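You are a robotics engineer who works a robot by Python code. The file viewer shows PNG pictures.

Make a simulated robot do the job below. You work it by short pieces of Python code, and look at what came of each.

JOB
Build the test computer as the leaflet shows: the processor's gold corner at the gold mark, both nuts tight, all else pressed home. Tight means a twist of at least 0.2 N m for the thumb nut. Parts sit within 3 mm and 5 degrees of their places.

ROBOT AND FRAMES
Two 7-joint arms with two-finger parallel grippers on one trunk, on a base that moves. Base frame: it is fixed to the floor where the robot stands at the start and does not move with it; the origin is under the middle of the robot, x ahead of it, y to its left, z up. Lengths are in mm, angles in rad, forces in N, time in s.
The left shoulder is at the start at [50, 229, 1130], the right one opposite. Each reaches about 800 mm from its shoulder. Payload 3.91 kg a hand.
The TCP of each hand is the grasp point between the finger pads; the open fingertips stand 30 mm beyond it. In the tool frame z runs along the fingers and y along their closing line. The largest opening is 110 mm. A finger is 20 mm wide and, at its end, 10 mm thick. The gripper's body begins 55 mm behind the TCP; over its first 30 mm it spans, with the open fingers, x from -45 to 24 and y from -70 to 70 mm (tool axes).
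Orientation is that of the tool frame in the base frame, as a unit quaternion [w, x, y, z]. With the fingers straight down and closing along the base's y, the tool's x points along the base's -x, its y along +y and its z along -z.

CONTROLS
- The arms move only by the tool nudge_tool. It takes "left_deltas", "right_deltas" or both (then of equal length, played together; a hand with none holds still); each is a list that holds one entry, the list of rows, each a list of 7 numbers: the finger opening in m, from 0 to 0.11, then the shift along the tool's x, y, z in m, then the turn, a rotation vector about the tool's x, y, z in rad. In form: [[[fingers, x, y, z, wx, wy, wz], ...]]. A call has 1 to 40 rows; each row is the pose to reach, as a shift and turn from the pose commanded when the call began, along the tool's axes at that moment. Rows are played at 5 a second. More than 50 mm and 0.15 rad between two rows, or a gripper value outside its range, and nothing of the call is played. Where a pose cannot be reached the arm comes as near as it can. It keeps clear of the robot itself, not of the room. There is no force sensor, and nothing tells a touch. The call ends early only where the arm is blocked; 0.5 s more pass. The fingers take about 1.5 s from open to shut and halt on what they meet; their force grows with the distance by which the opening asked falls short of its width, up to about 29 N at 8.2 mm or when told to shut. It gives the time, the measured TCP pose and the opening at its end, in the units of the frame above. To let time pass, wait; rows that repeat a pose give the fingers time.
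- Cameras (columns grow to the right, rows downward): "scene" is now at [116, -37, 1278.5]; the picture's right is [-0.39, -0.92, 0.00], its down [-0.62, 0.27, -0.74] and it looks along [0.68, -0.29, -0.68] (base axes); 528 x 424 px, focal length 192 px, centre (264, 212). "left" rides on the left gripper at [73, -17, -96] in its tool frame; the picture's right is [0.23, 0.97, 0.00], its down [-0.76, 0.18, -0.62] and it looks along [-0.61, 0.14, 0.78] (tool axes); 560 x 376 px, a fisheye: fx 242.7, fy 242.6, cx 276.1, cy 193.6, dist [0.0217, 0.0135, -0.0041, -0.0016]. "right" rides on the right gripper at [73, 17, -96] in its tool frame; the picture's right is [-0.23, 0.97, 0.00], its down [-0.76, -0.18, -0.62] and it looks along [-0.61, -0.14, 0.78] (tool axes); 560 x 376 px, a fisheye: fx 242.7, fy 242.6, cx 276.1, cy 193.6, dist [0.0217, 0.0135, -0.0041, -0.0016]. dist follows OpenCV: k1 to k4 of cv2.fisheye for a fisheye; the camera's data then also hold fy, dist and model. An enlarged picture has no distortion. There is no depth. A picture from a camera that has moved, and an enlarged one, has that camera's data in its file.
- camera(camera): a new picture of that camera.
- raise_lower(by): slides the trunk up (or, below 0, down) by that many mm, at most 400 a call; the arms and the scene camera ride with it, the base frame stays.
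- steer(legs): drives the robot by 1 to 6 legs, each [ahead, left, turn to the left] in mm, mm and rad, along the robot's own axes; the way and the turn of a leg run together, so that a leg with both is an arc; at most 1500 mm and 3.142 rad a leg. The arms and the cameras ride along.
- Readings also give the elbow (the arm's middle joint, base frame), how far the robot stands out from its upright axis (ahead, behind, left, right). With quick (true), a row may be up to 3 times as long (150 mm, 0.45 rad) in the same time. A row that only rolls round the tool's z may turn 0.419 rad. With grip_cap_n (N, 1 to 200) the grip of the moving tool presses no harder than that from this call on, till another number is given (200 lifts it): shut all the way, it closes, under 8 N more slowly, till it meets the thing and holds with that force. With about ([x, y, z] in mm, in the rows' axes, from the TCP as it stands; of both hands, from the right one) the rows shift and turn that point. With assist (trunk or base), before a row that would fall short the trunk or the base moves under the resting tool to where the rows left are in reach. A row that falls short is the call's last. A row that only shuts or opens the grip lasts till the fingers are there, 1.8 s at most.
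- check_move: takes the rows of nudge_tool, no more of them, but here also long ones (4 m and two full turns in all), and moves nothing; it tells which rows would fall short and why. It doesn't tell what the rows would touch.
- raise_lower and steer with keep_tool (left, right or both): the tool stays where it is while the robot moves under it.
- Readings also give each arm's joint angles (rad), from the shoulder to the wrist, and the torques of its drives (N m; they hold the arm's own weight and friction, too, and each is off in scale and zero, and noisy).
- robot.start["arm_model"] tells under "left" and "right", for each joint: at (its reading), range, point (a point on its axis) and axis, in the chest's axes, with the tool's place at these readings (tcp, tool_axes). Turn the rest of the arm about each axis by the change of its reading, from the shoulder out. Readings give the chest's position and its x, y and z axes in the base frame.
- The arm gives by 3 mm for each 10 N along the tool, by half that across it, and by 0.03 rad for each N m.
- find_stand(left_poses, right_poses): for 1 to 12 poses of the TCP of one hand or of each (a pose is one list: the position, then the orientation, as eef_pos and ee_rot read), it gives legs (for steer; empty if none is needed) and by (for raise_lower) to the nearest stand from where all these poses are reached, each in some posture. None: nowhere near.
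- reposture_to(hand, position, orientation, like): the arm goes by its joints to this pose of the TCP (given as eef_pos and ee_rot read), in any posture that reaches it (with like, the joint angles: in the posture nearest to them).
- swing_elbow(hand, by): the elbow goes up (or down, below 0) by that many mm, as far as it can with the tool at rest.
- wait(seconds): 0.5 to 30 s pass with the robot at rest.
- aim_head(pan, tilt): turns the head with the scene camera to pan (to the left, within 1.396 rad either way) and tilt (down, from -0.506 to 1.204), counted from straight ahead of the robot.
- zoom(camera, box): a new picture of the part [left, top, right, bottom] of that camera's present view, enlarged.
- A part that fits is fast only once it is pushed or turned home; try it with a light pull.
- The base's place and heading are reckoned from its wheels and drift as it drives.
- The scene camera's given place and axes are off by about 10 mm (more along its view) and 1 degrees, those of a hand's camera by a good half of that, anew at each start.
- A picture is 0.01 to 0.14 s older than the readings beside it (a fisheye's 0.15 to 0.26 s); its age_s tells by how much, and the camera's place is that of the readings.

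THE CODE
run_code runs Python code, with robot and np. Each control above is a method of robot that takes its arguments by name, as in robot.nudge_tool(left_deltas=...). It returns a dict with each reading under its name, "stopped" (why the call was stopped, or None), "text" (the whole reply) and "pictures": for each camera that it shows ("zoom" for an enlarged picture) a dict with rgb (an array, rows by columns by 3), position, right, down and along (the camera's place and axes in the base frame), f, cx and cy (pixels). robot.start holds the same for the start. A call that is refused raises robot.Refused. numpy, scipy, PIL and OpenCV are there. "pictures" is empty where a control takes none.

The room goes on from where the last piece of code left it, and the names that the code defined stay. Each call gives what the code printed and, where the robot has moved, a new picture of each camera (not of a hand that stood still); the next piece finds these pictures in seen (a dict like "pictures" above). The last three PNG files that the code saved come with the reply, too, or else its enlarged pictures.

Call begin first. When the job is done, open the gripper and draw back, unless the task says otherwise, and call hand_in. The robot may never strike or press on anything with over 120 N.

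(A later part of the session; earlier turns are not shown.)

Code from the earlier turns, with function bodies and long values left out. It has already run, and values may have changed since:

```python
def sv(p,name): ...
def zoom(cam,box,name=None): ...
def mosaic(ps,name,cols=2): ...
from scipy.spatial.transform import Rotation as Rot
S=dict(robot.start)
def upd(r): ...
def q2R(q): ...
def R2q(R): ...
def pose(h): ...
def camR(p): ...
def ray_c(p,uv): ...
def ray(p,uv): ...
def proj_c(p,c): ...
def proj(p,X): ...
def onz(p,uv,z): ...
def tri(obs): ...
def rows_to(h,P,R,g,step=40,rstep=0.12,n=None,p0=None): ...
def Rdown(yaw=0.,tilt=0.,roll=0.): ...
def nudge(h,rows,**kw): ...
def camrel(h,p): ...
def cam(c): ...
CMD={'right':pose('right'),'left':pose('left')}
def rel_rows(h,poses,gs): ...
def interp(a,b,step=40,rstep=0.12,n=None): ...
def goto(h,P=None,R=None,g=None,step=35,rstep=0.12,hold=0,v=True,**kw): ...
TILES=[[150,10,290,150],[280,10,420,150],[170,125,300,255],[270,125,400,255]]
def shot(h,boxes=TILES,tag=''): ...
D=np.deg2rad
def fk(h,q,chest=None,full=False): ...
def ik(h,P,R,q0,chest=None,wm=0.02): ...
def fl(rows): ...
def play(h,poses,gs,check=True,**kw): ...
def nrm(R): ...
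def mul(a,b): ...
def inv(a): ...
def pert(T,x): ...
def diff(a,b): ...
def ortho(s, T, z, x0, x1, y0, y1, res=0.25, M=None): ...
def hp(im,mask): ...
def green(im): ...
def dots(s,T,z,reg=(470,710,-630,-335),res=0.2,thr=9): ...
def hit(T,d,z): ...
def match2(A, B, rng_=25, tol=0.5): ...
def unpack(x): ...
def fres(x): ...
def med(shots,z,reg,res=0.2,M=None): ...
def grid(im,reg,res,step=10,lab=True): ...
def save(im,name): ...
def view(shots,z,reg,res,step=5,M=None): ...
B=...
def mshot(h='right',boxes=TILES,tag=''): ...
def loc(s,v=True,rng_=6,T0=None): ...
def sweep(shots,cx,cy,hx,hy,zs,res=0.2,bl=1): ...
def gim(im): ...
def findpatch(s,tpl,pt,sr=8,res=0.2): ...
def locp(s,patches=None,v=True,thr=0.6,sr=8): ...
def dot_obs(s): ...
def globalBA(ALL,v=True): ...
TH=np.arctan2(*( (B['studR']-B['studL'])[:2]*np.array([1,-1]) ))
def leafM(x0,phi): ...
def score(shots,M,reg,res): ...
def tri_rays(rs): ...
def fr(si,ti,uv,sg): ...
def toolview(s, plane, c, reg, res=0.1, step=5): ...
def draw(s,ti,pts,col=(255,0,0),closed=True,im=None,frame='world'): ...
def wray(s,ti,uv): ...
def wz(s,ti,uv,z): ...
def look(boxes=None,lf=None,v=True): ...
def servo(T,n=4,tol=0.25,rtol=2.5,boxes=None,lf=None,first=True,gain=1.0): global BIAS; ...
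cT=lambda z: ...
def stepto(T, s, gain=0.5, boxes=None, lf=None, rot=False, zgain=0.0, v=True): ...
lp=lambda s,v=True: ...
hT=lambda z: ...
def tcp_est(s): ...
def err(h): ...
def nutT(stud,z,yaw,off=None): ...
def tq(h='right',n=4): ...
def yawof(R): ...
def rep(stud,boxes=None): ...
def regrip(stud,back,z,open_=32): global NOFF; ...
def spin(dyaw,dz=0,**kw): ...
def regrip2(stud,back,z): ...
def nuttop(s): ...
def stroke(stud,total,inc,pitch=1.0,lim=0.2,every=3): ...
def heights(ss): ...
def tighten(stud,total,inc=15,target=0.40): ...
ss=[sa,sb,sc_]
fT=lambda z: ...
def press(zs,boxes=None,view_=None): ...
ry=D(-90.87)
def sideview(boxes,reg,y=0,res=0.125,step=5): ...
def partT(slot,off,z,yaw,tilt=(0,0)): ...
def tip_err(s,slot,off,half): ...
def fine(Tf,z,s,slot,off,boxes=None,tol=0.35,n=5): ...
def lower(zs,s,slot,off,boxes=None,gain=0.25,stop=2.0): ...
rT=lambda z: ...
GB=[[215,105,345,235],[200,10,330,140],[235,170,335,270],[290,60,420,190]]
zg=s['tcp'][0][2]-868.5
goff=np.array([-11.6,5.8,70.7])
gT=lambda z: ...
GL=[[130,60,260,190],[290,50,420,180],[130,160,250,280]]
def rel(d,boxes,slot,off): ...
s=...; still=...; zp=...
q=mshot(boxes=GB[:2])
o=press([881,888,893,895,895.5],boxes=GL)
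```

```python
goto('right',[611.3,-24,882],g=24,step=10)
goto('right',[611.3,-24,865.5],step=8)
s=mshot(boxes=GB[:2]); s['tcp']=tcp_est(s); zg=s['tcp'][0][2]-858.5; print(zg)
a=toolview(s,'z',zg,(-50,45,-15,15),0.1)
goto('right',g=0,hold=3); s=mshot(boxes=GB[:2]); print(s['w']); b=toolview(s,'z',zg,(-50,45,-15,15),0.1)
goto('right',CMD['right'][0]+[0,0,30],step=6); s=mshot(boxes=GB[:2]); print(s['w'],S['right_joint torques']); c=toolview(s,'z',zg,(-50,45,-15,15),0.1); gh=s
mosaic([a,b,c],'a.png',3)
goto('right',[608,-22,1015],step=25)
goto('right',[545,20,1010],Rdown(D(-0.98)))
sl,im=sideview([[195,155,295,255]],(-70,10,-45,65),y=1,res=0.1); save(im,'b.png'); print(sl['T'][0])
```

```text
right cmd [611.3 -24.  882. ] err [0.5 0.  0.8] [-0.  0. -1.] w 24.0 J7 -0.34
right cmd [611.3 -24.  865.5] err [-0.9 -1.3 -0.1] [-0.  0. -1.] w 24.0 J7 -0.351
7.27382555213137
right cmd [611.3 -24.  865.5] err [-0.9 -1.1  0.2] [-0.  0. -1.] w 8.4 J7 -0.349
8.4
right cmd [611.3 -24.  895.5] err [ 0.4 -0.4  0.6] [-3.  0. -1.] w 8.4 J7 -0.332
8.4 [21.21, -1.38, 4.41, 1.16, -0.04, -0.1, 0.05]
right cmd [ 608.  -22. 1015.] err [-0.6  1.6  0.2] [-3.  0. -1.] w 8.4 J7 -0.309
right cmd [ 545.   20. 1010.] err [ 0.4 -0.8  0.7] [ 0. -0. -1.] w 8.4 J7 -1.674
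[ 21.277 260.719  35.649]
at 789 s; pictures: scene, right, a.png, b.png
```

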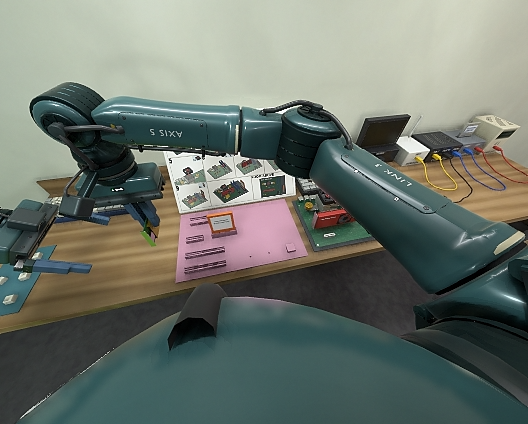

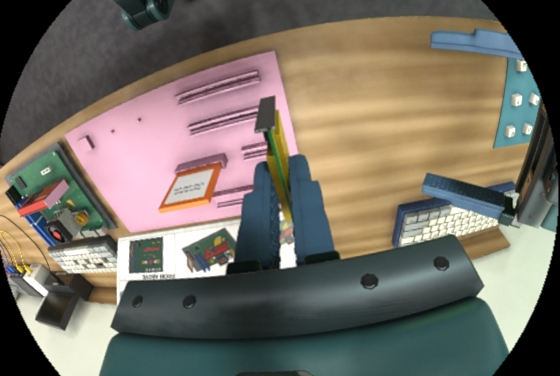

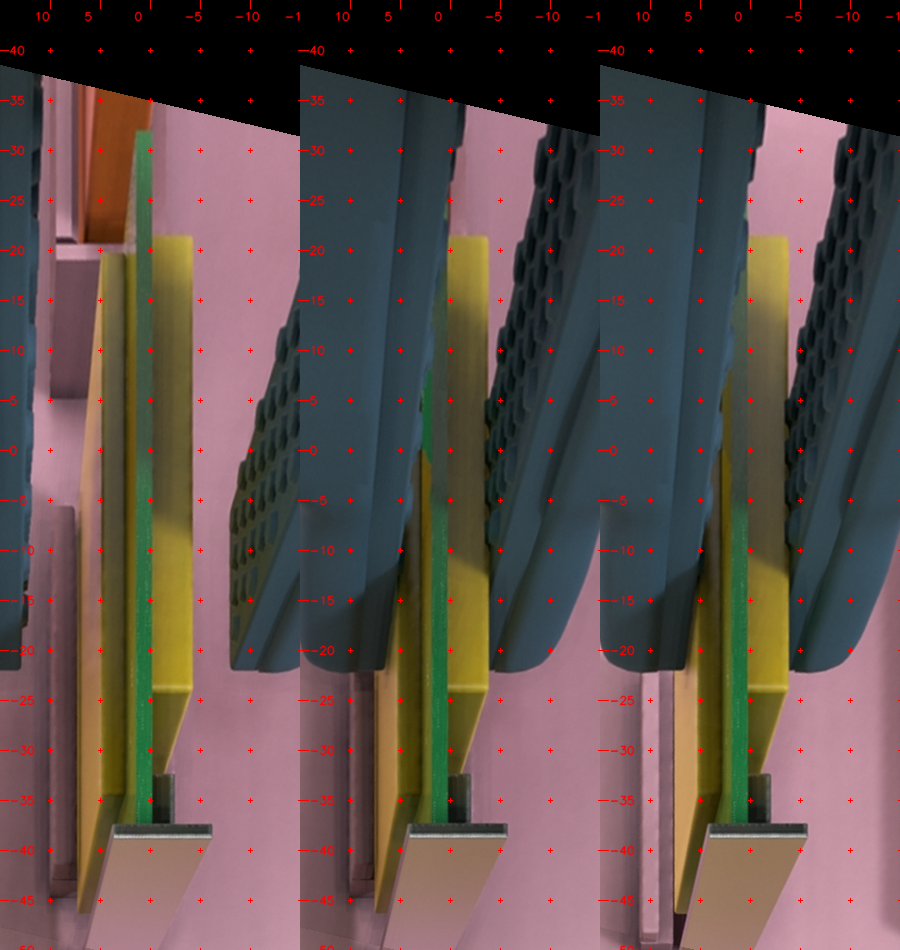

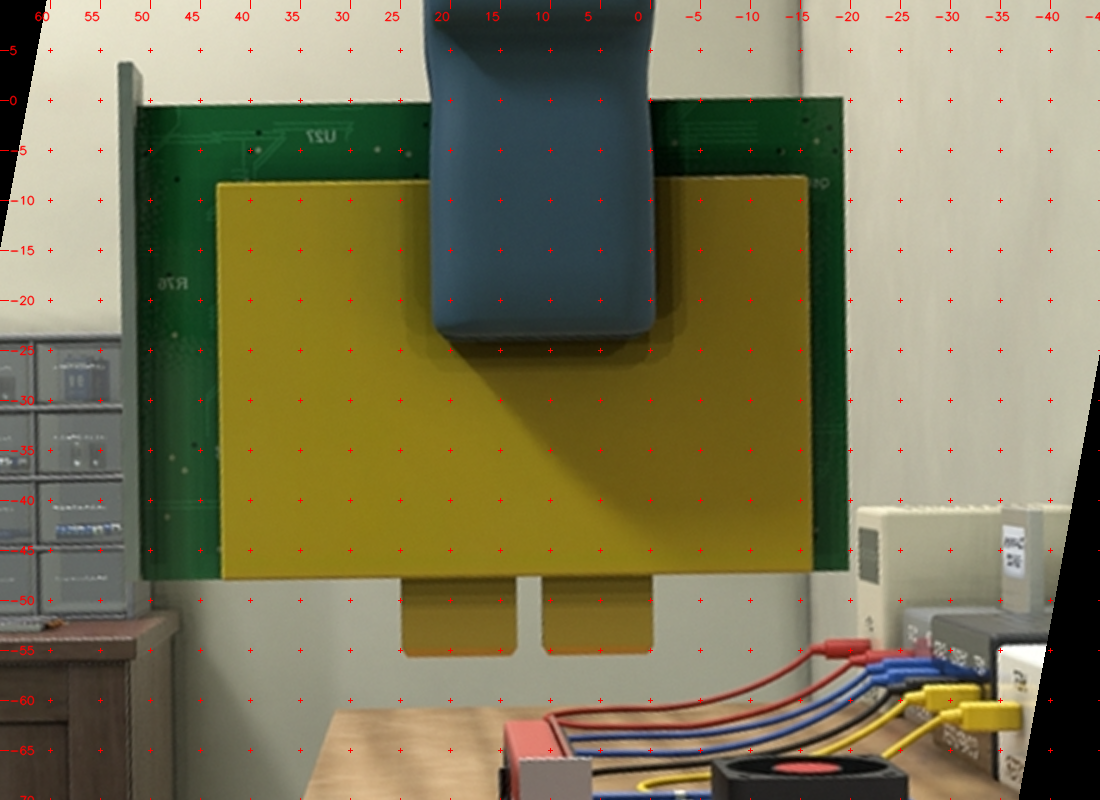

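```python
noff=np.array([1.6,1.2,61.2]); nT=lambda z: partT(B['x1'],noff,z,TH-D(90))
goto('right',[530,-200,1015],nT(0)[1]); goto('right',*nT(990)); goto('right',*nT(915),step=18)
NLB=[[170,70,290,190],[270,60,390,180],[190,130,300,240]]
s=look(NLB); print(tip_err(s,B['x1'],noff,1))
s=stepto(nT(901),s,rot=True,boxes=NLB); print(tip_err(s,B['x1'],noff,1))
s=stepto(nT(896),s,boxes=NLB); print(tip_err(s,B['x1'],noff,1))
s=fine(nT,893.6,s,B['x1'],noff,NLB,tol=0.5,n=5)
s=lower([891.3,889.8,888.3,886.8,885.3,883.8,882.3],s,B['x1'],noff,NLB,stop=2.4)
q=mshot(boxes=GB[:2])
mosaic([toolview(q,'z',zg,(-50,5,-15,15),0.1),zoom('scene',[305,205,355,245])],'a.png',2)
```

```text
right cmd [ 530. -200. 1015.] err [-1.1 -0.4  1.9] [-1.  1. -0.] w 8.4 J7 -0.117
right cmd [ 518.235 -419.43   990.   ] err [ 0.7  0.8 -0.4] [-1.  1. -0.] w 8.4 J7 -0.663
right cmd [ 518.235 -419.43   915.   ] err [ 1.2  0.  -0.5] [ 0.  3. -0.] w 8.4 J7 -0.668
loc 41 / 41 rms 0.027 tcp [ 519.7  -419.86  914.43] vs cmd [ 1.46 -0.43 -0.57  0.44  3.01 -0.26]
[ 1.28 -0.4  22.73]
e [ 0.03 -1.25  0.43  0.32  2.98 -0.72] z 901.43 cmdz 901.00 tq [13.4, 1.04, 4.78, 0.86] w 8.4
[-0.15 -1.23  9.73]
e [ 0.38 -0.13  0.35  0.38  2.4  -0.5 ] z 896.35 cmdz 896.00 tq [13.18, 1.47, 4.34, 0.86] w 8.4
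[ 0.23 -0.11  4.65]
 fine [ 0.11 -0.18  2.5 ] [ 0.3  2.6 -0.6]
cmd 891.3 z 891.87 gap 0.6 tip [-0.06  0.07  0.17] rot [ 0.1  0.9 -0.7] tq [11.88, 2.14, 3.9, 1.09] w 8.4
cmd 889.8 z 890.53 gap 0.7 tip [-0.06  0.05 -1.17] rot [ 0.1  2.5 -0.7] tq [11.58, 1.22, 3.58, 0.94] w 8.4
cmd 888.3 z 890.00 gap 1.7 tip [-0.05  0.11 -1.7 ] rot [-0.   3.  -0.6] tq [11.0, 1.26, 3.3, 0.69] w 8.4
cmd 886.8 z 889.48 gap 2.7 tip [-0.04  0.17 -2.22] rot [-0.2  2.7 -0.6] tq [10.02, 1.11, 3.05, 0.8] w 8.4
at 803 s; pictures: scene, right, a.png
```

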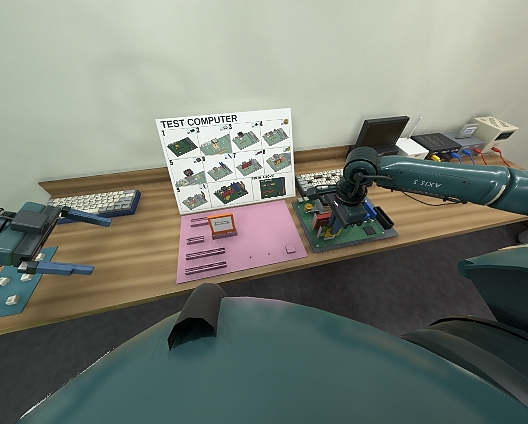

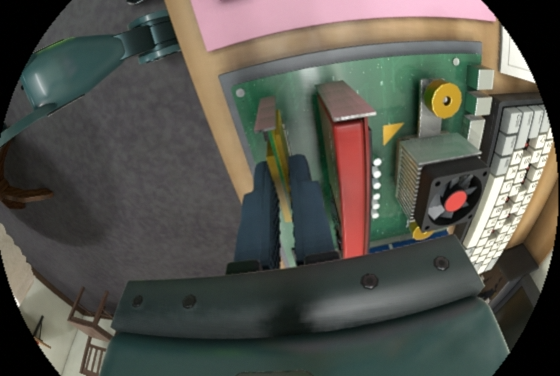

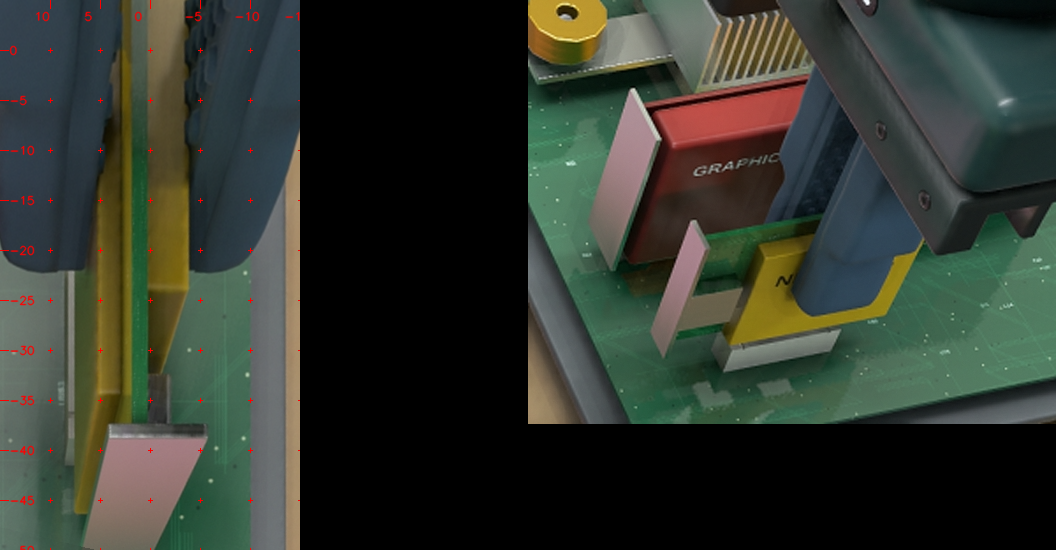

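```python
zp=s['tcp'][0][2]; still=0
for k in range(10):
    s=rel([0,0,-1.5],NLB,B['x1'],noff)
    still=still+1 if zp-s['tcp'][0][2]<0.08 else 0; zp=s['tcp'][0][2]
    if (still>=2 and zp-CMD['right'][0][2]>9) or zp-CMD['right'][0][2]>13: break
q=mshot(boxes=GB[:2])
mosaic([toolview(q,'z',zg,(-50,5,-15,15),0.1),zoom('scene',[305,205,355,245])],'a.png',2)
```

```text
cmd [ 517.4  -418.55  885.3 ] z 888.58 gap 3.3 tip [-0.03  0.22 -3.12] rot [-0.2  2.9 -0.7] tq [9.55, 0.99, 2.89, 0.45, -0.03, -0.15, 0.05] w 8.4
cmd [ 517.4  -418.55  883.8 ] z 887.82 gap 4.0 tip [-0.04  0.23 -3.88] rot [-1.8 -1.4 -1.2] tq [7.83, 1.08, 2.39, 1.14, 0.27, -0.16, 0.06] w 8.4
cmd [ 517.4  -418.55  882.3 ] z 885.24 gap 2.9 tip [-0.04  0.22 -6.46] rot [-0.4  2.2 -0.9] tq [8.85, 1.11, 2.67, 0.67, 0.03, -0.18, 0.01] w 8.4
cmd [ 517.4  -418.55  880.8 ] z 884.63 gap 3.8 tip [-0.04  0.23 -7.07] rot [-0.4  2.3 -0.7] tq [9.11, 0.92, 2.57, 0.59, -0.01, -0.16, -0.01] w 8.4
cmd [ 517.4  -418.55  879.3 ] z 884.24 gap 4.9 tip [-0.03  0.22 -7.47] rot [-3.8  3.2 -1.5] tq [8.41, 0.67, 2.19, 0.96, 0.06, -0.61, 0.01] w 8.4
cmd [ 517.4  -418.55  877.8 ] z 884.23 gap 6.4 tip [-0.01  0.22 -7.47] rot [-4.2  2.9 -1.5] tq [7.49, 0.15, 1.78, 0.78, 0.07, -0.65, 0.05] w 8.4
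cmd [ 517.4  -418.55  876.3 ] z 884.21 gap 7.9 tip [ 0.01  0.22 -7.5 ] rot [-4.6  2.4 -1.6] tq [5.63, -0.02, 1.33, 0.72, -0.04, -0.8, 0.0] w 8.4
cmd [ 517.4  -418.55  874.8 ] z 884.18 gap 9.4 tip [ 0.04  0.23 -7.53] rot [-2.9  1.1 -0.8] tq [4.7, 0.46, 0.78, 0.17, -0.14, -0.61, 0.02] w 8.4
at 811 s; pictures: scene, right, a.png
```

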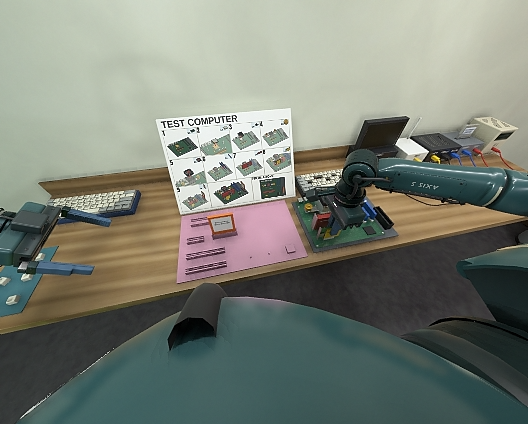

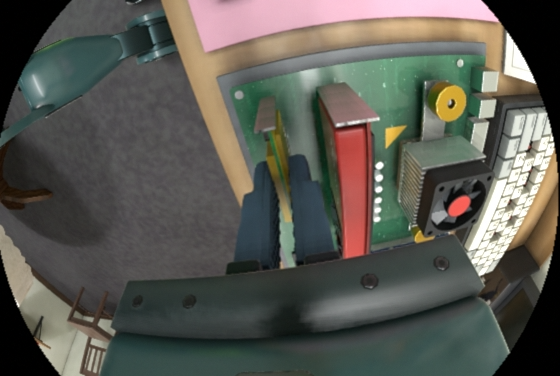

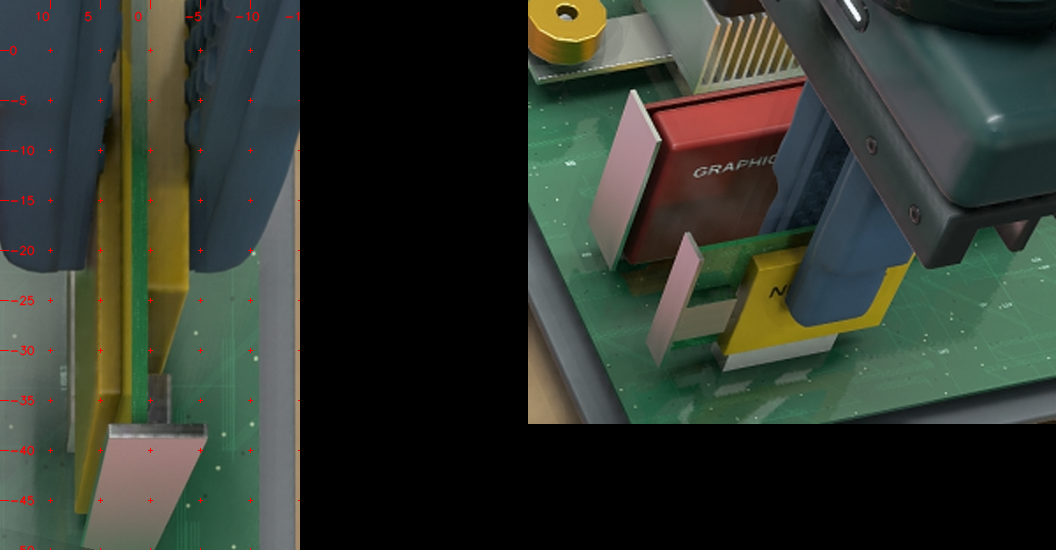

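```python
o=press([879,883,884.9,885.4],boxes=NLB)
if o[-1]['tcp'][0][2]-o[0]['tcp'][0][2]<0.2:
    goto('right',np.r_[CMD['right'][0][:2]+[0.5,-0.4],883.8]); goto('right',g=16,hold=2)
    goto('right',CMD['right'][0]+[0,0,70],step=12)
    goto('right',[560,-300,1000],Rdown(ry),g=24)
    goto('right',[611.3,-113.4,1000]); goto('right',[611.3,-113.4,950],step=20)
    gs1=mshot(boxes=GB[:3]); gs1['tcp']=tcp_est(gs1); print(diff(gs1['tcp'],gs1['cmd']))
    save(toolview(gs1,'z',gs1['tcp'][0][2]-904,(-45,45,-20,20),0.1),'a.png')
```

```text
cmd 879.0 z 884.17 gap 5.2 xy [ 518.3  -419.07] rot [-1.9  2.2 -0.6] tq [8.04, 1.04, 2.33, 0.58] w 8.4
cmd 883.0 z 884.20 gap 1.2 xy [ 518.34 -419.15] rot [-0.4  3.2 -0.6] tq [11.09, 1.34, 3.93, 0.57] w 8.4
cmd 884.9 z 884.23 gap -0.7 xy [ 518.41 -419.21] rot [ 0.5  4.6 -0.7] tq [13.72, 1.39, 4.81, 0.88] w 8.4
cmd 885.4 z 884.24 gap -1.2 xy [ 518.45 -419.24] rot [ 1.   5.4 -0.5] tq [15.53, 1.79, 5.52, 1.0] w 8.4
right cmd [ 517.9   -418.952  883.8  ] err [ 0.6 -0.5  0.7] [ 0.  7. -1.] w 8.4 J7 -0.668
right cmd [ 517.9   -418.952  883.8  ] err [ 0.8 -1.2  1.3] [-4.  0.  1.] w 16.4 J7 -0.667
right cmd [ 517.9   -418.952  953.8  ] err [0.5 1.4 1.3] [-4.  0.  1.] w 16.4 J7 -0.658
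right cmd [ 560. -300. 1000.] err [1.1 0.6 1.7] [-6.  0. -2.] w 24.5 J7 -0.401
right cmd [ 611.3 -113.4 1000. ] err [ 0.8 -1.2  0.3] [-6.  0. -1.] w 24.5 J7 -0.307
right cmd [ 611.3 -113.4  950. ] err [ 1.5 -0.5  0.1] [-1. -1.  1.] w 24.5 J7 -0.309
[ 1.684 -0.001  0.41  -1.477 -1.59  -0.769]
at 823 s; pictures: scene, right, a.png
```

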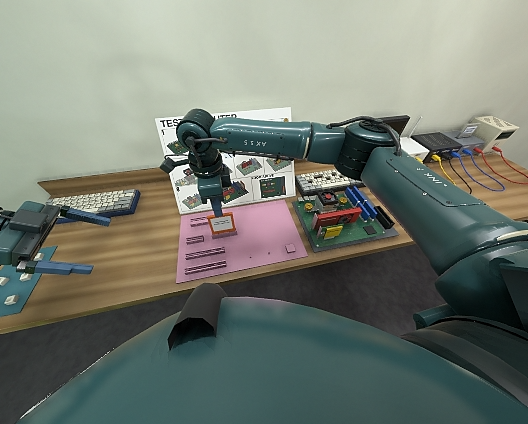

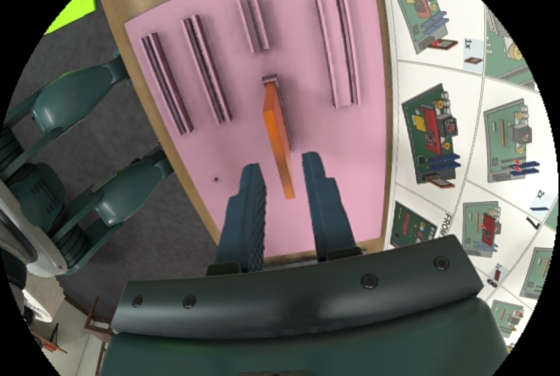

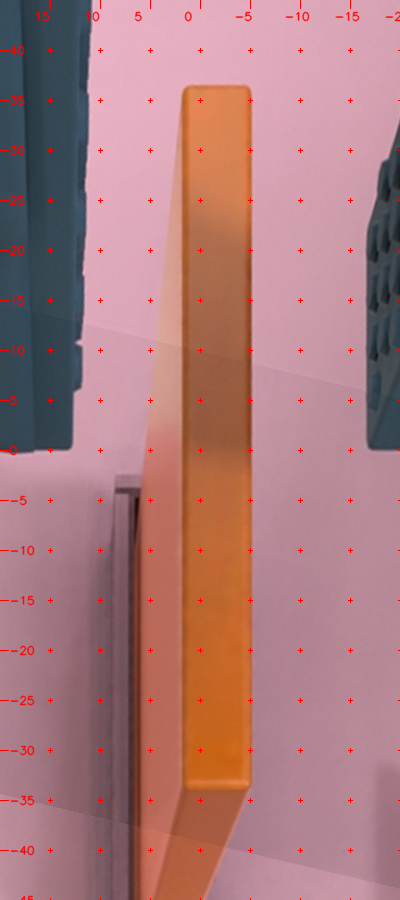

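```python
goto('right',[610.1,-113.7,930],step=10)
goto('right',[610.1,-113.7,909.5],step=8)
s=mshot(boxes=GB[:2]); s['tcp']=tcp_est(s); zg=s['tcp'][0][2]-905; print(zg)
a=toolview(s,'z',zg,(-55,45,-15,15),0.1)
goto('right',g=0,hold=3); s=mshot(boxes=GB[:2]); print(s['w']); b=toolview(s,'z',zg,(-55,45,-15,15),0.1)
goto('right',CMD['right'][0]+[0,0,35],step=6); s=mshot(boxes=GB[:2]); print(s['w'],S['right_joint torques']); c=toolview(s,'z',zg,(-55,45,-15,15),0.1); gh=s
mosaic([a,b,c],'a.png',3)
goto('right',[600,-100,1040],step=25)
goto('right',[545,0,1075],Rdown(D(-0.98)))
sl,im=sideview([[195,150,305,260]],(-115,10,-45,65),y=0,res=0.125); save(im,'b.png'); print(sl['T'][0])
```

```text
right cmd [ 610.1 -113.7  930. ] err [0.6 0.1 0.3] [-1. -1.  1.] w 24.5 J7 -0.307
right cmd [ 610.1 -113.7  909.5] err [0.8 0.3 0.7] [-1. -1.  1.] w 24.5 J7 -0.311
5.732212166335216
right cmd [ 610.1 -113.7  909.5] err [-1.6  0.1  0.8] [-3. -3.  1.] w 5.7 J7 -0.307
5.7
right cmd [ 610.1 -113.7  944.5] err [-0.8  0.3  0.9] [-1. -1.  1.] w 5.7 J7 -0.304
5.7 [20.83, -0.24, 4.84, 0.45, -0.09, -0.05, 0.02]
right cmd [ 600. -100. 1040.] err [-0.7 -1.2  1.5] [-1. -1.  1.] w 5.7 J7 -0.264
right cmd [ 545.    0. 1075.] err [-0.3 -0.6  1.5] [0. 2. 1.] w 5.7 J7 -1.686
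[ 21.724 280.82  101.963]
at 834 s; pictures: scene, right, a.png, b.png
```

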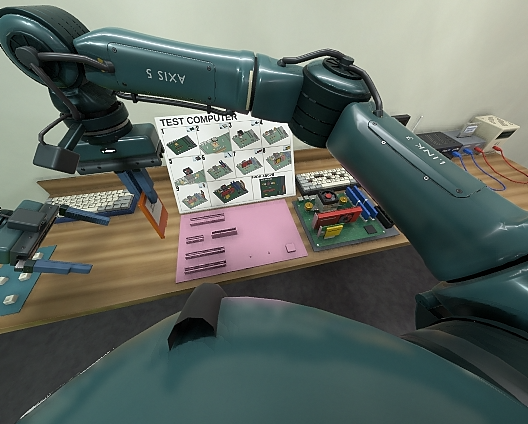

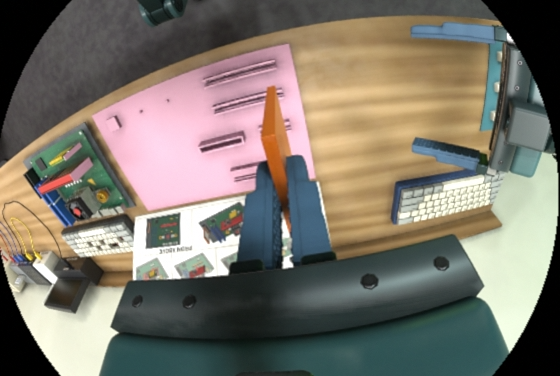

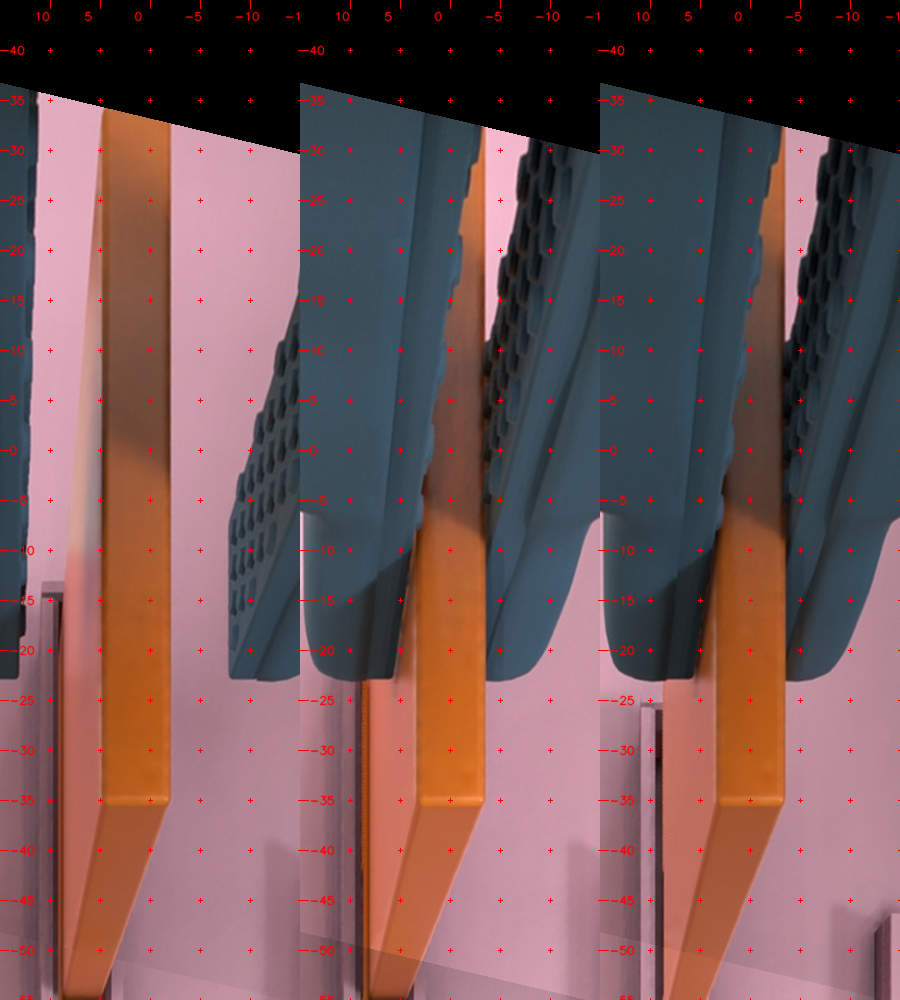

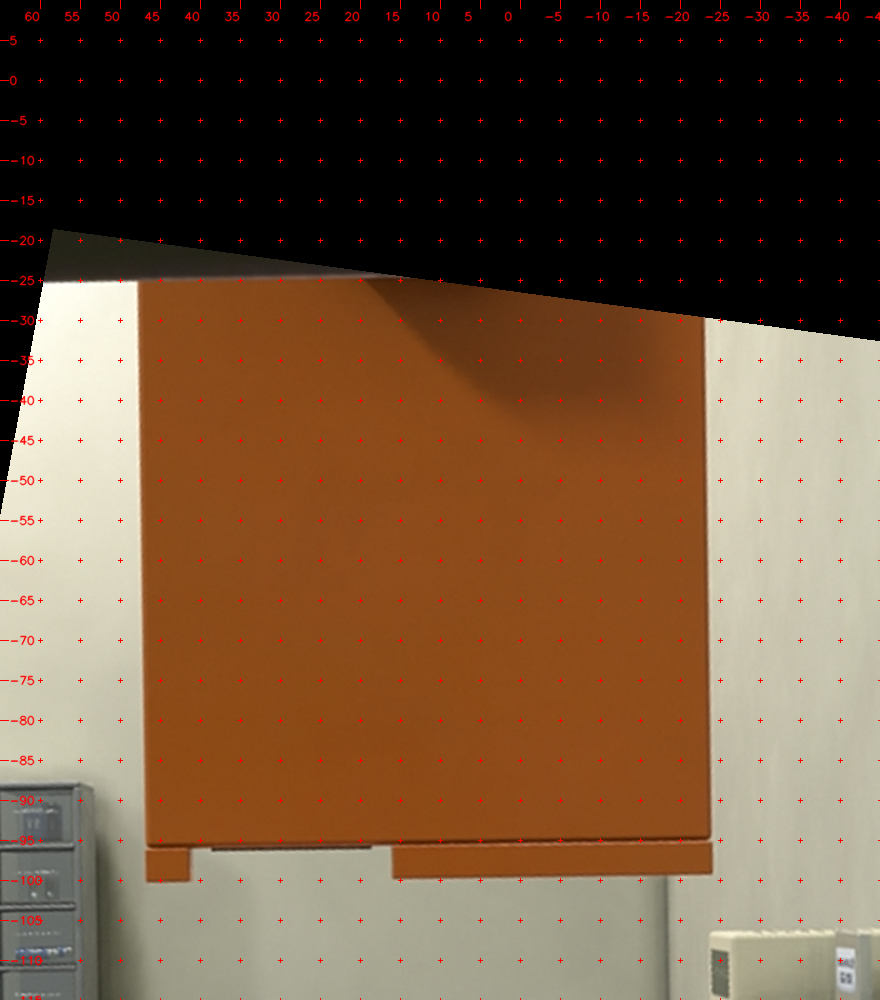

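```python
soff=np.array([0.65,0,105.3]); sT=lambda z: partT(B['dock'],soff,z,TH-D(180))
goto('right',[545,-200,1060],Rdown(D(-90))); goto('right',[545,-450,1050],sT(0)[1]); goto('right',*sT(1030)); goto('right',*sT(965),step=18)
SLB=[[140,30,260,150],[130,120,250,240],[215,90,335,210]]
s=look(SLB); print(tip_err(s,B['dock'],soff,1))
s=stepto(sT(954),s,rot=True,boxes=SLB); print(tip_err(s,B['dock'],soff,1))
s=stepto(sT(949),s,boxes=SLB); print(tip_err(s,B['dock'],soff,1))
mosaic(s['z']+[zoom('scene',[360,180,420,230])],'a.png',2)
```

```text
right cmd [ 545. -200. 1060.] err [1.1 0.  1.3] [-3. -3. -2.] w 5.7 J7 -0.201
right cmd [ 545. -450. 1050.] err [-0.1  0.4 -0.6] [-2.  2. -3.] w 5.7 J7 0.778
right cmd [ 547.288 -624.25  1030.   ] err [ 3.7 -2.2 -2.6] [-2.  2. -1.] w 5.7 J7 0.199
right cmd [ 547.288 -624.25   965.   ] err [1.6 1.2 1. ] [-2.  2. -1.] w 5.7 J7 0.209
loc 102 / 106 rms 0.024 tcp [ 548.63 -624.43  964.16] vs cmd [ 1.34 -0.18 -0.84 -1.96  1.18 -2.05]
[ 1.21 -0.39 19.79]
e [ 0.33 -0.61 -0.77 -1.93  1.06 -1.98] z 953.23 cmdz 954.00 tq [11.88, -0.4, 5.09, 0.08] w 5.7
[ 0.22 -0.81  8.86]
e [-0.08  0.45 -0.94 -1.78  0.8  -2.15] z 948.06 cmdz 949.00 tq [12.17, -0.88, 4.81, 0.16] w 5.7
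[-0.17  0.26  3.69]
at 846 s; pictures: scene, right, a.png
```

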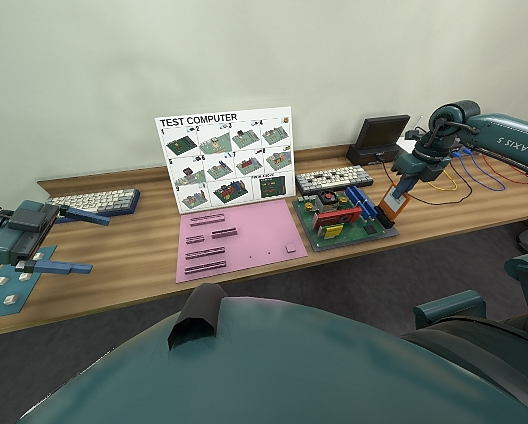

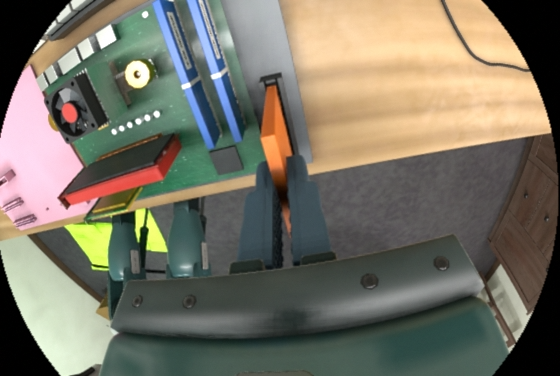

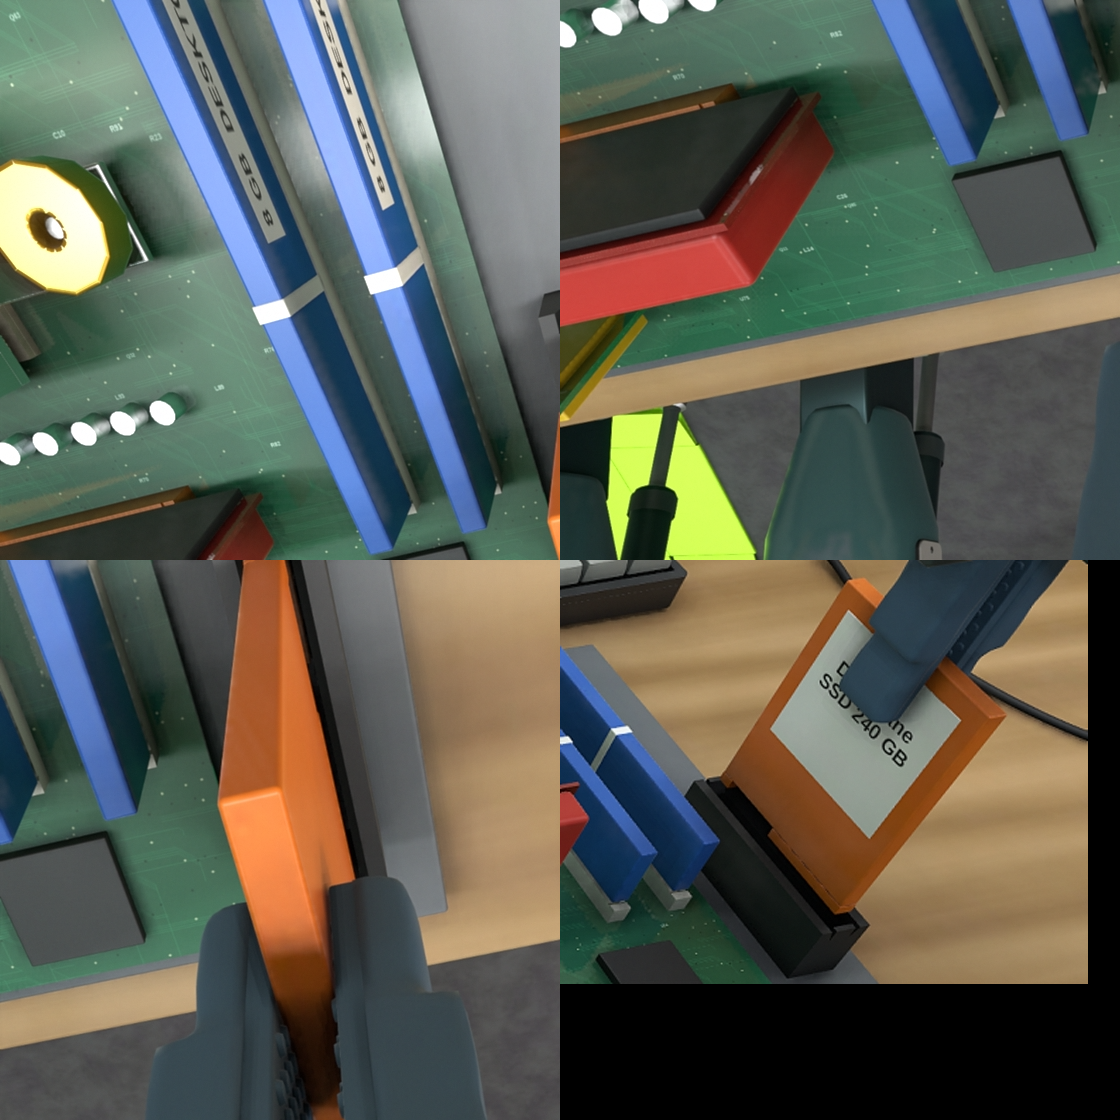

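```python
s=lower([945,942,938,934,930,926,923,921,919,917,915],s,B['dock'],soff,SLB[:2],stop=2.0)
q=mshot(boxes=GB[:2])
mosaic([toolview(q,'z',zg,(-55,5,-15,15),0.1),zoom('scene',[360,185,420,235])],'a.png',2)
```

```text
cmd 945.0 z 944.43 gap -0.6 tip [-0.48 -0.72  0.06] rot [-2.8  2.  -2.8] tq [12.35, -0.07, 4.97, 0.17] w 5.7
cmd 942.0 z 942.37 gap 0.4 tip [-0.25  0.08 -2.  ] rot [-2.7  1.8 -2.8] tq [11.75, 0.21, 5.06, 0.44] w 5.7
cmd 938.0 z 938.08 gap 0.1 tip [-0.66 -0.55 -6.29] rot [-1.8  1.4 -2.4] tq [11.75, 0.05, 4.74, 0.41] w 5.7
cmd 934.0 z 933.71 gap -0.3 tip [ -0.74  -0.49 -10.67] rot [-2.4  1.9 -2.7] tq [11.93, 0.19, 4.82, 0.2] w 5.7
cmd 930.0 z 929.47 gap -0.5 tip [ -0.71  -0.48 -14.9 ] rot [-2.4  1.7 -2.7] tq [12.14, 0.5, 4.8, 0.45] w 5.7
cmd 926.0 z 925.70 gap -0.3 tip [ -0.32   0.26 -18.67] rot [-2.9  1.7 -2.7] tq [12.2, 0.24, 4.99, 0.22] w 5.7
cmd 923.0 z 922.96 gap -0.0 tip [ -0.2    0.25 -21.42] rot [-2.6  1.8 -2.7] tq [12.15, 0.08, 4.81, 0.35] w 5.7
cmd 921.0 z 921.19 gap 0.2 tip [ -0.16   0.24 -23.18] rot [-2.5  1.9 -2.7] tq [11.99, 0.3, 4.69, 0.32] w 5.7
cmd 919.0 z 919.85 gap 0.8 tip [ -0.36  -0.17 -24.52] rot [-2.   1.6 -2.9] tq [11.79, -0.41, 4.63, 0.72] w 5.7
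cmd 917.0 z 919.87 gap 2.9 tip [ -0.36  -0.17 -24.5 ] rot [-2.2  1.4 -2.8] tq [10.06, -0.25, 3.99, 0.43] w 5.7
at 858 s; pictures: scene, right, a.png
```

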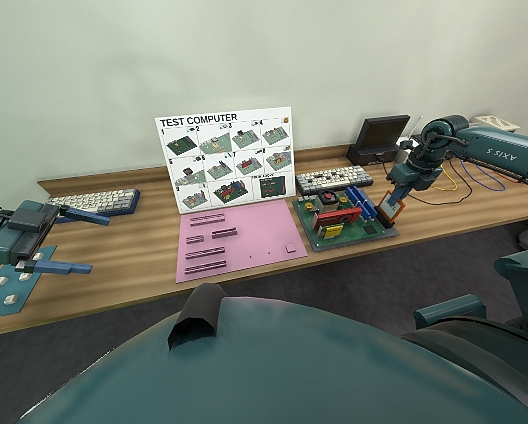

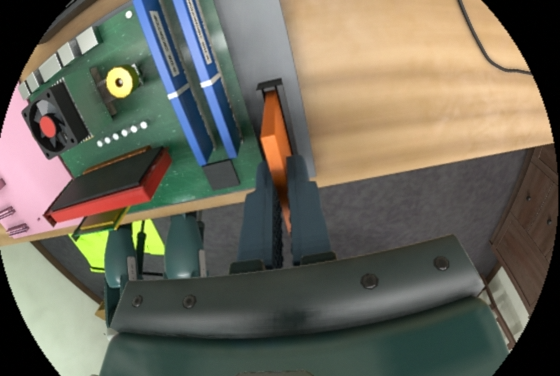

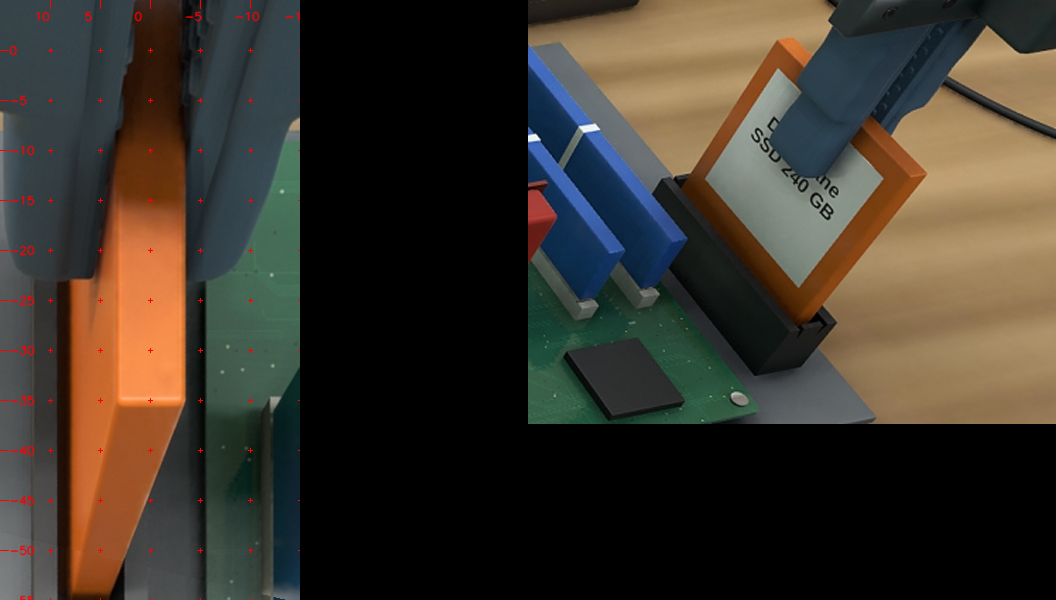

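```python
o=press([914,911,908,914,918.5,920.3,920.9],boxes=SLB[:2])
```

```text
cmd 914.0 z 919.85 gap 5.9 xy [ 547.05 -624.27] rot [-2.9  1.8 -3.3] tq [8.07, -1.36, 3.28, 0.94] w 5.7
cmd 911.0 z 919.84 gap 8.8 xy [ 547.03 -624.3 ] rot [-2.6  1.5 -3.3] tq [4.57, -1.35, 1.76, 0.44] w 5.7
cmd 908.0 z 919.68 gap 11.7 xy [ 547.07 -624.28] rot [-3.1 -1.7 -3.7] tq [1.97, -1.99, 0.58, 0.5] w 5.7
cmd 914.0 z 919.67 gap 5.7 xy [ 547.03 -624.3 ] rot [-2.5 -2.  -3.3] tq [7.03, -1.26, 2.84, 0.29] w 5.7
cmd 918.5 z 919.70 gap 1.2 xy [ 547.   -624.33] rot [-2.1 -2.2 -3.1] tq [10.21, -0.16, 4.22, 0.14] w 5.7
cmd 920.3 z 919.70 gap -0.6 xy [ 547.05 -624.35] rot [-1.7 -1.9 -2.8] tq [12.7, -0.06, 5.39, 0.0] w 5.7
cmd 920.9 z 919.68 gap -1.2 xy [ 547.05 -624.35] rot [-1.5 -1.8 -2.7] tq [13.14, 0.38, 5.64, -0.12] w 5.7
at 866 s; pictures: scene, 2784_zoom.png, 2788_zoom.png, 2789_zoom.png
```

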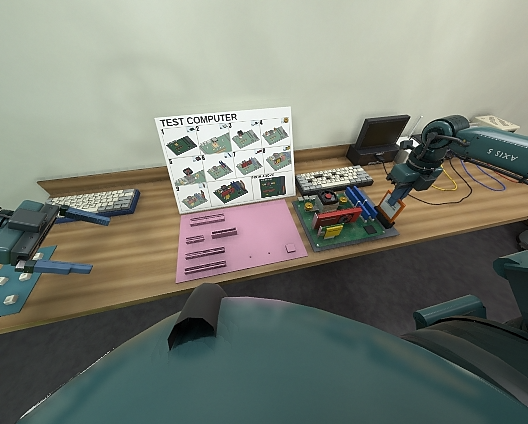

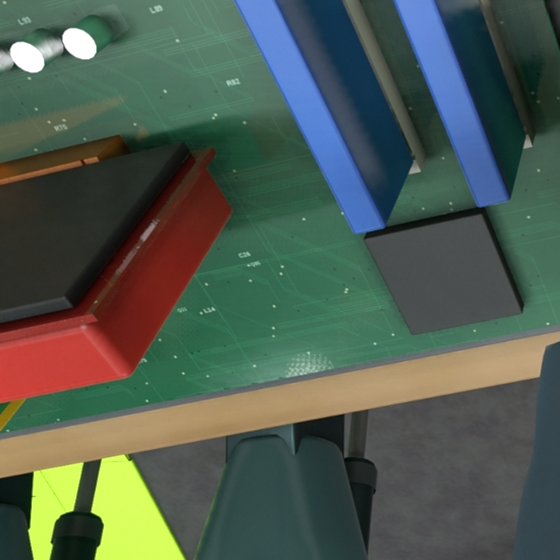

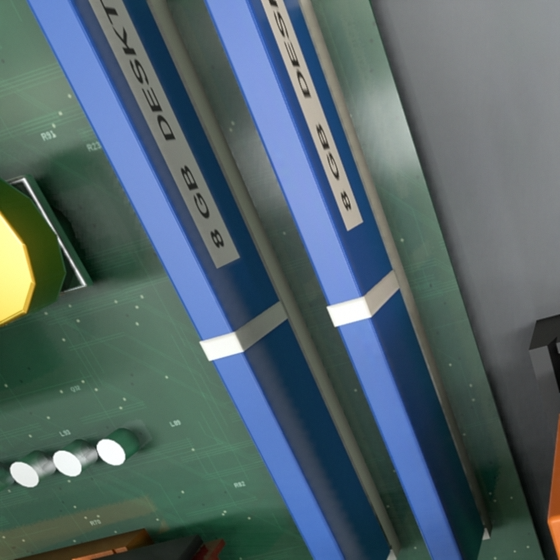

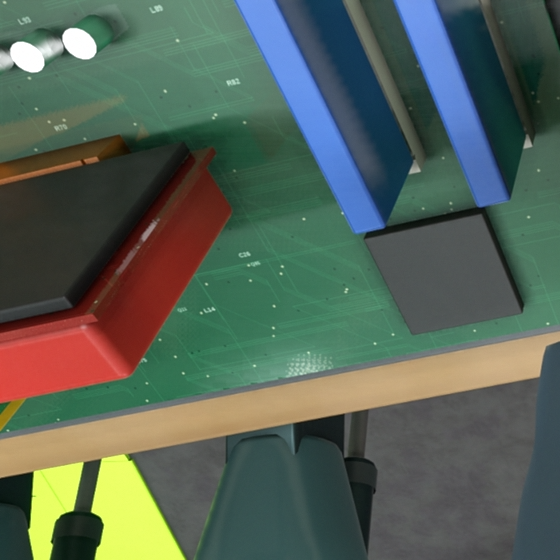

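```python
goto('right',np.r_[CMD['right'][0][:2],919.3]); goto('right',g=24,hold=2)
goto('right',CMD['right'][0]+[0,0,65],step=12)
goto('right',g=110,hold=2)
FIN=[]
for P,yw in (([580,-520,1000],-180),([580,-520,1000],-90),([600,-500,1000],0),([540,-470,1000],0)):
    goto('right',P,Rdown(D(yw)),v=False); FIN.append(look(TILES))
save(view(FIN[2:3],850,(480,700,-660,-350),0.3,20),'a.png')
mosaic([zoom('scene',[290,170,410,266]),zoom('scene',[205,165,300,215])],'b.png',2)
```

```text
right cmd [ 547.466 -623.527  919.3  ] err [-0.4  0.3  1.4] [-1. -1. -2.] w 5.7 J7 0.209
right cmd [ 547.466 -623.527  919.3  ] err [-0.4  0.3  1.4] [-3. -1. -2.] w 24.2 J7 0.209
right cmd [ 547.466 -623.527  984.3  ] err [ 1.  -1.4  1.8] [-1. -1. -0.] w 24.2 J7 0.206
right cmd [ 547.466 -623.527  984.3  ] err [ 1.  -1.4  1.8] [-1. -1. -0.] w 109.6 J7 0.206
loc 79 / 83 rms 0.025 tcp [ 580.75 -520.58 1000.86] vs cmd [ 0.75 -0.58  0.86 -1.48 -2.68 -2.07]
loc 107 / 108 rms 0.026 tcp [ 580.52 -520.65 1000.14] vs cmd [ 0.52 -0.65  0.14  2.44 -1.55 -3.08]
loc 133 / 134 rms 0.024 tcp [ 599.98 -500.55 1000.48] vs cmd [-0.02 -0.55  0.48  4.33  2.2  -2.14]
loc 118 / 121 rms 0.027 tcp [ 540.28 -470.52 1000.7 ] vs cmd [ 0.28 -0.52  0.7   4.4   1.57 -3.47]
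at 881 s; pictures: scene, right, a.png, b.png
```

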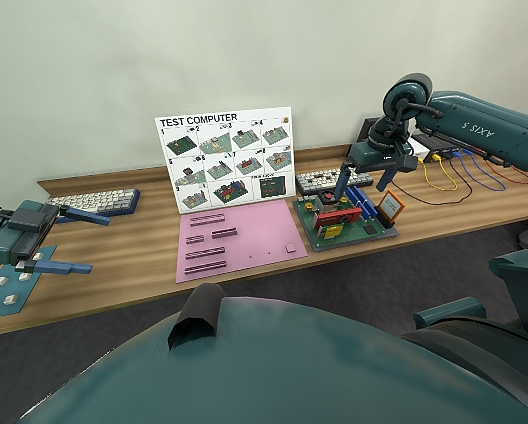

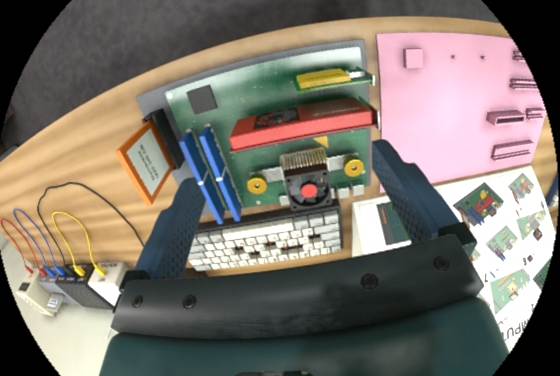

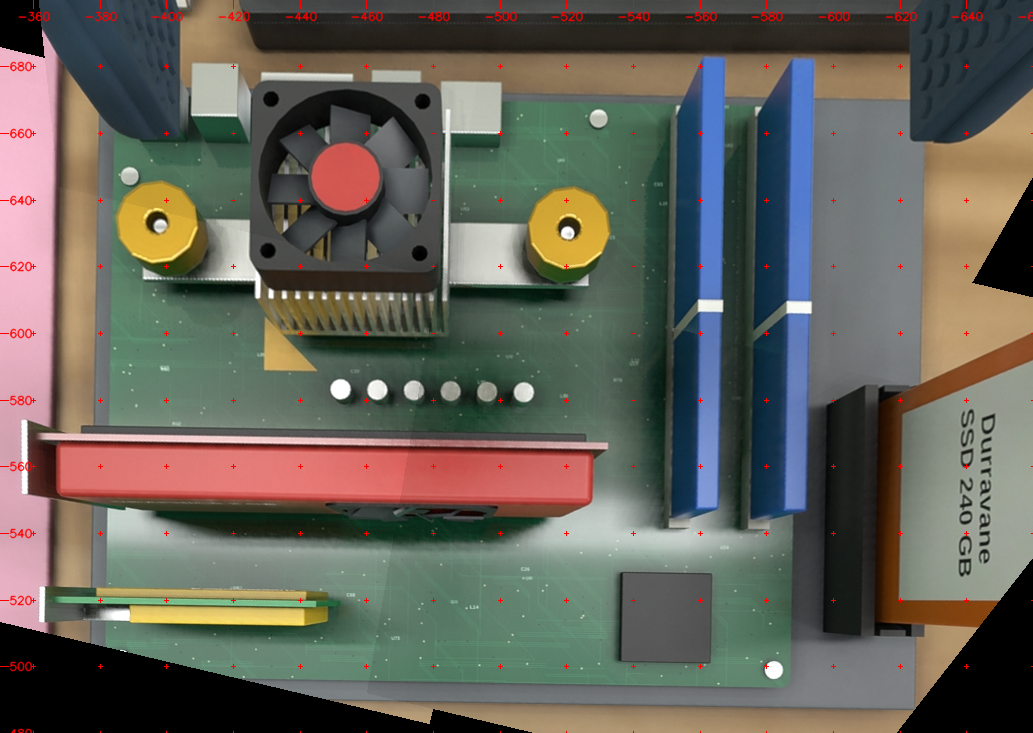

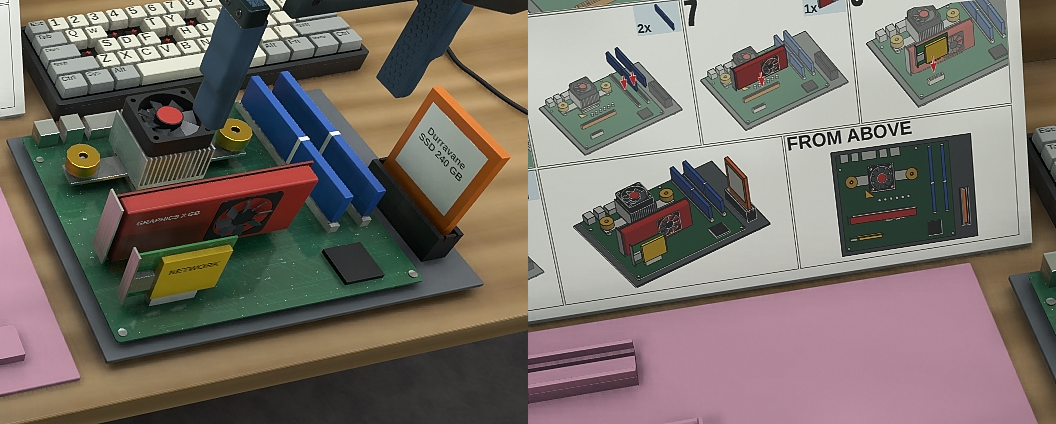

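```python
def nv(s,st,z): 
    c=B[st]; return view([s],z,(c[0]-15,c[0]+15,c[1]-15,c[1]+15),0.08)
goto('right',[660,-470,975],Rdown(0),v=False); f2=look([[215,60,345,190],[160,40,270,150],[290,30,400,140]])
mosaic([nv(ss[2],'studL',848.9),nv(f2,'studL',848.9),nv(ss[2],'studR',849.9),nv(f2,'studR',849.9)],'a.png',4)
for nm,cx,cy,hx,hy,z0,z1 in (('fan',631.8,-458,10,10,875,885),('ram1',606,-561.4,4,5,850,862),('ram2',605.6,-587.5,4,5,850,862),('gfx bracket',558,-380,11,3,885,900),('gfx end',555,-520,8,5,880,895),('net bracket',518,-379,6,3,876,890),('ssd',581,-624.8,4,5,908,922)):
    z,o_=sweep(FIN,cx,cy,hx,hy,np.arange(z0,z1,.1)); print(nm,round(z,1),round(o_.max(),2))
goto('right',[600,-480,1040],Rdown(D(-20)),v=False); goto('right',[480,-520,1060],Rdown(D(-30)))
goto('left',[520,240,1030],Rot.from_euler('x',D(-30)).as_matrix()@Rdown(D(-90)))
upd(robot.wait(seconds=3))
mosaic([zoom('scene',[290,170,410,266]),zoom('scene',[20,90,300,300])],'b.png',2); print(S['right_gripper_width'],S['left_gripper_width'])
```

```text
loc 58 / 58 rms 0.019 tcp [ 661.12 -470.9   974.53] vs cmd [ 1.12 -0.9  -0.47  3.74  2.79 -2.81]
fan 879.2 0.77
ram1 855.7 0.93
ram2 855.6 0.82
gfx bracket 891.7 0.86
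gfx end 887.9 0.54
net bracket 880.4 0.27
ssd 914.4 0.69
right cmd [ 480. -520. 1060.] err [ 0.3 -0.6  0.9] [ 5. -5.  1.] w 109.6 J7 -2.025
left cmd [ 520.  240. 1030.] err [ 0.5 -0.5 -0.7] [-1. -1. -0.] w 109.9 J7 1.915
109.6 109.9
at 889 s; pictures: scene, right, left, a.png, b.png
```

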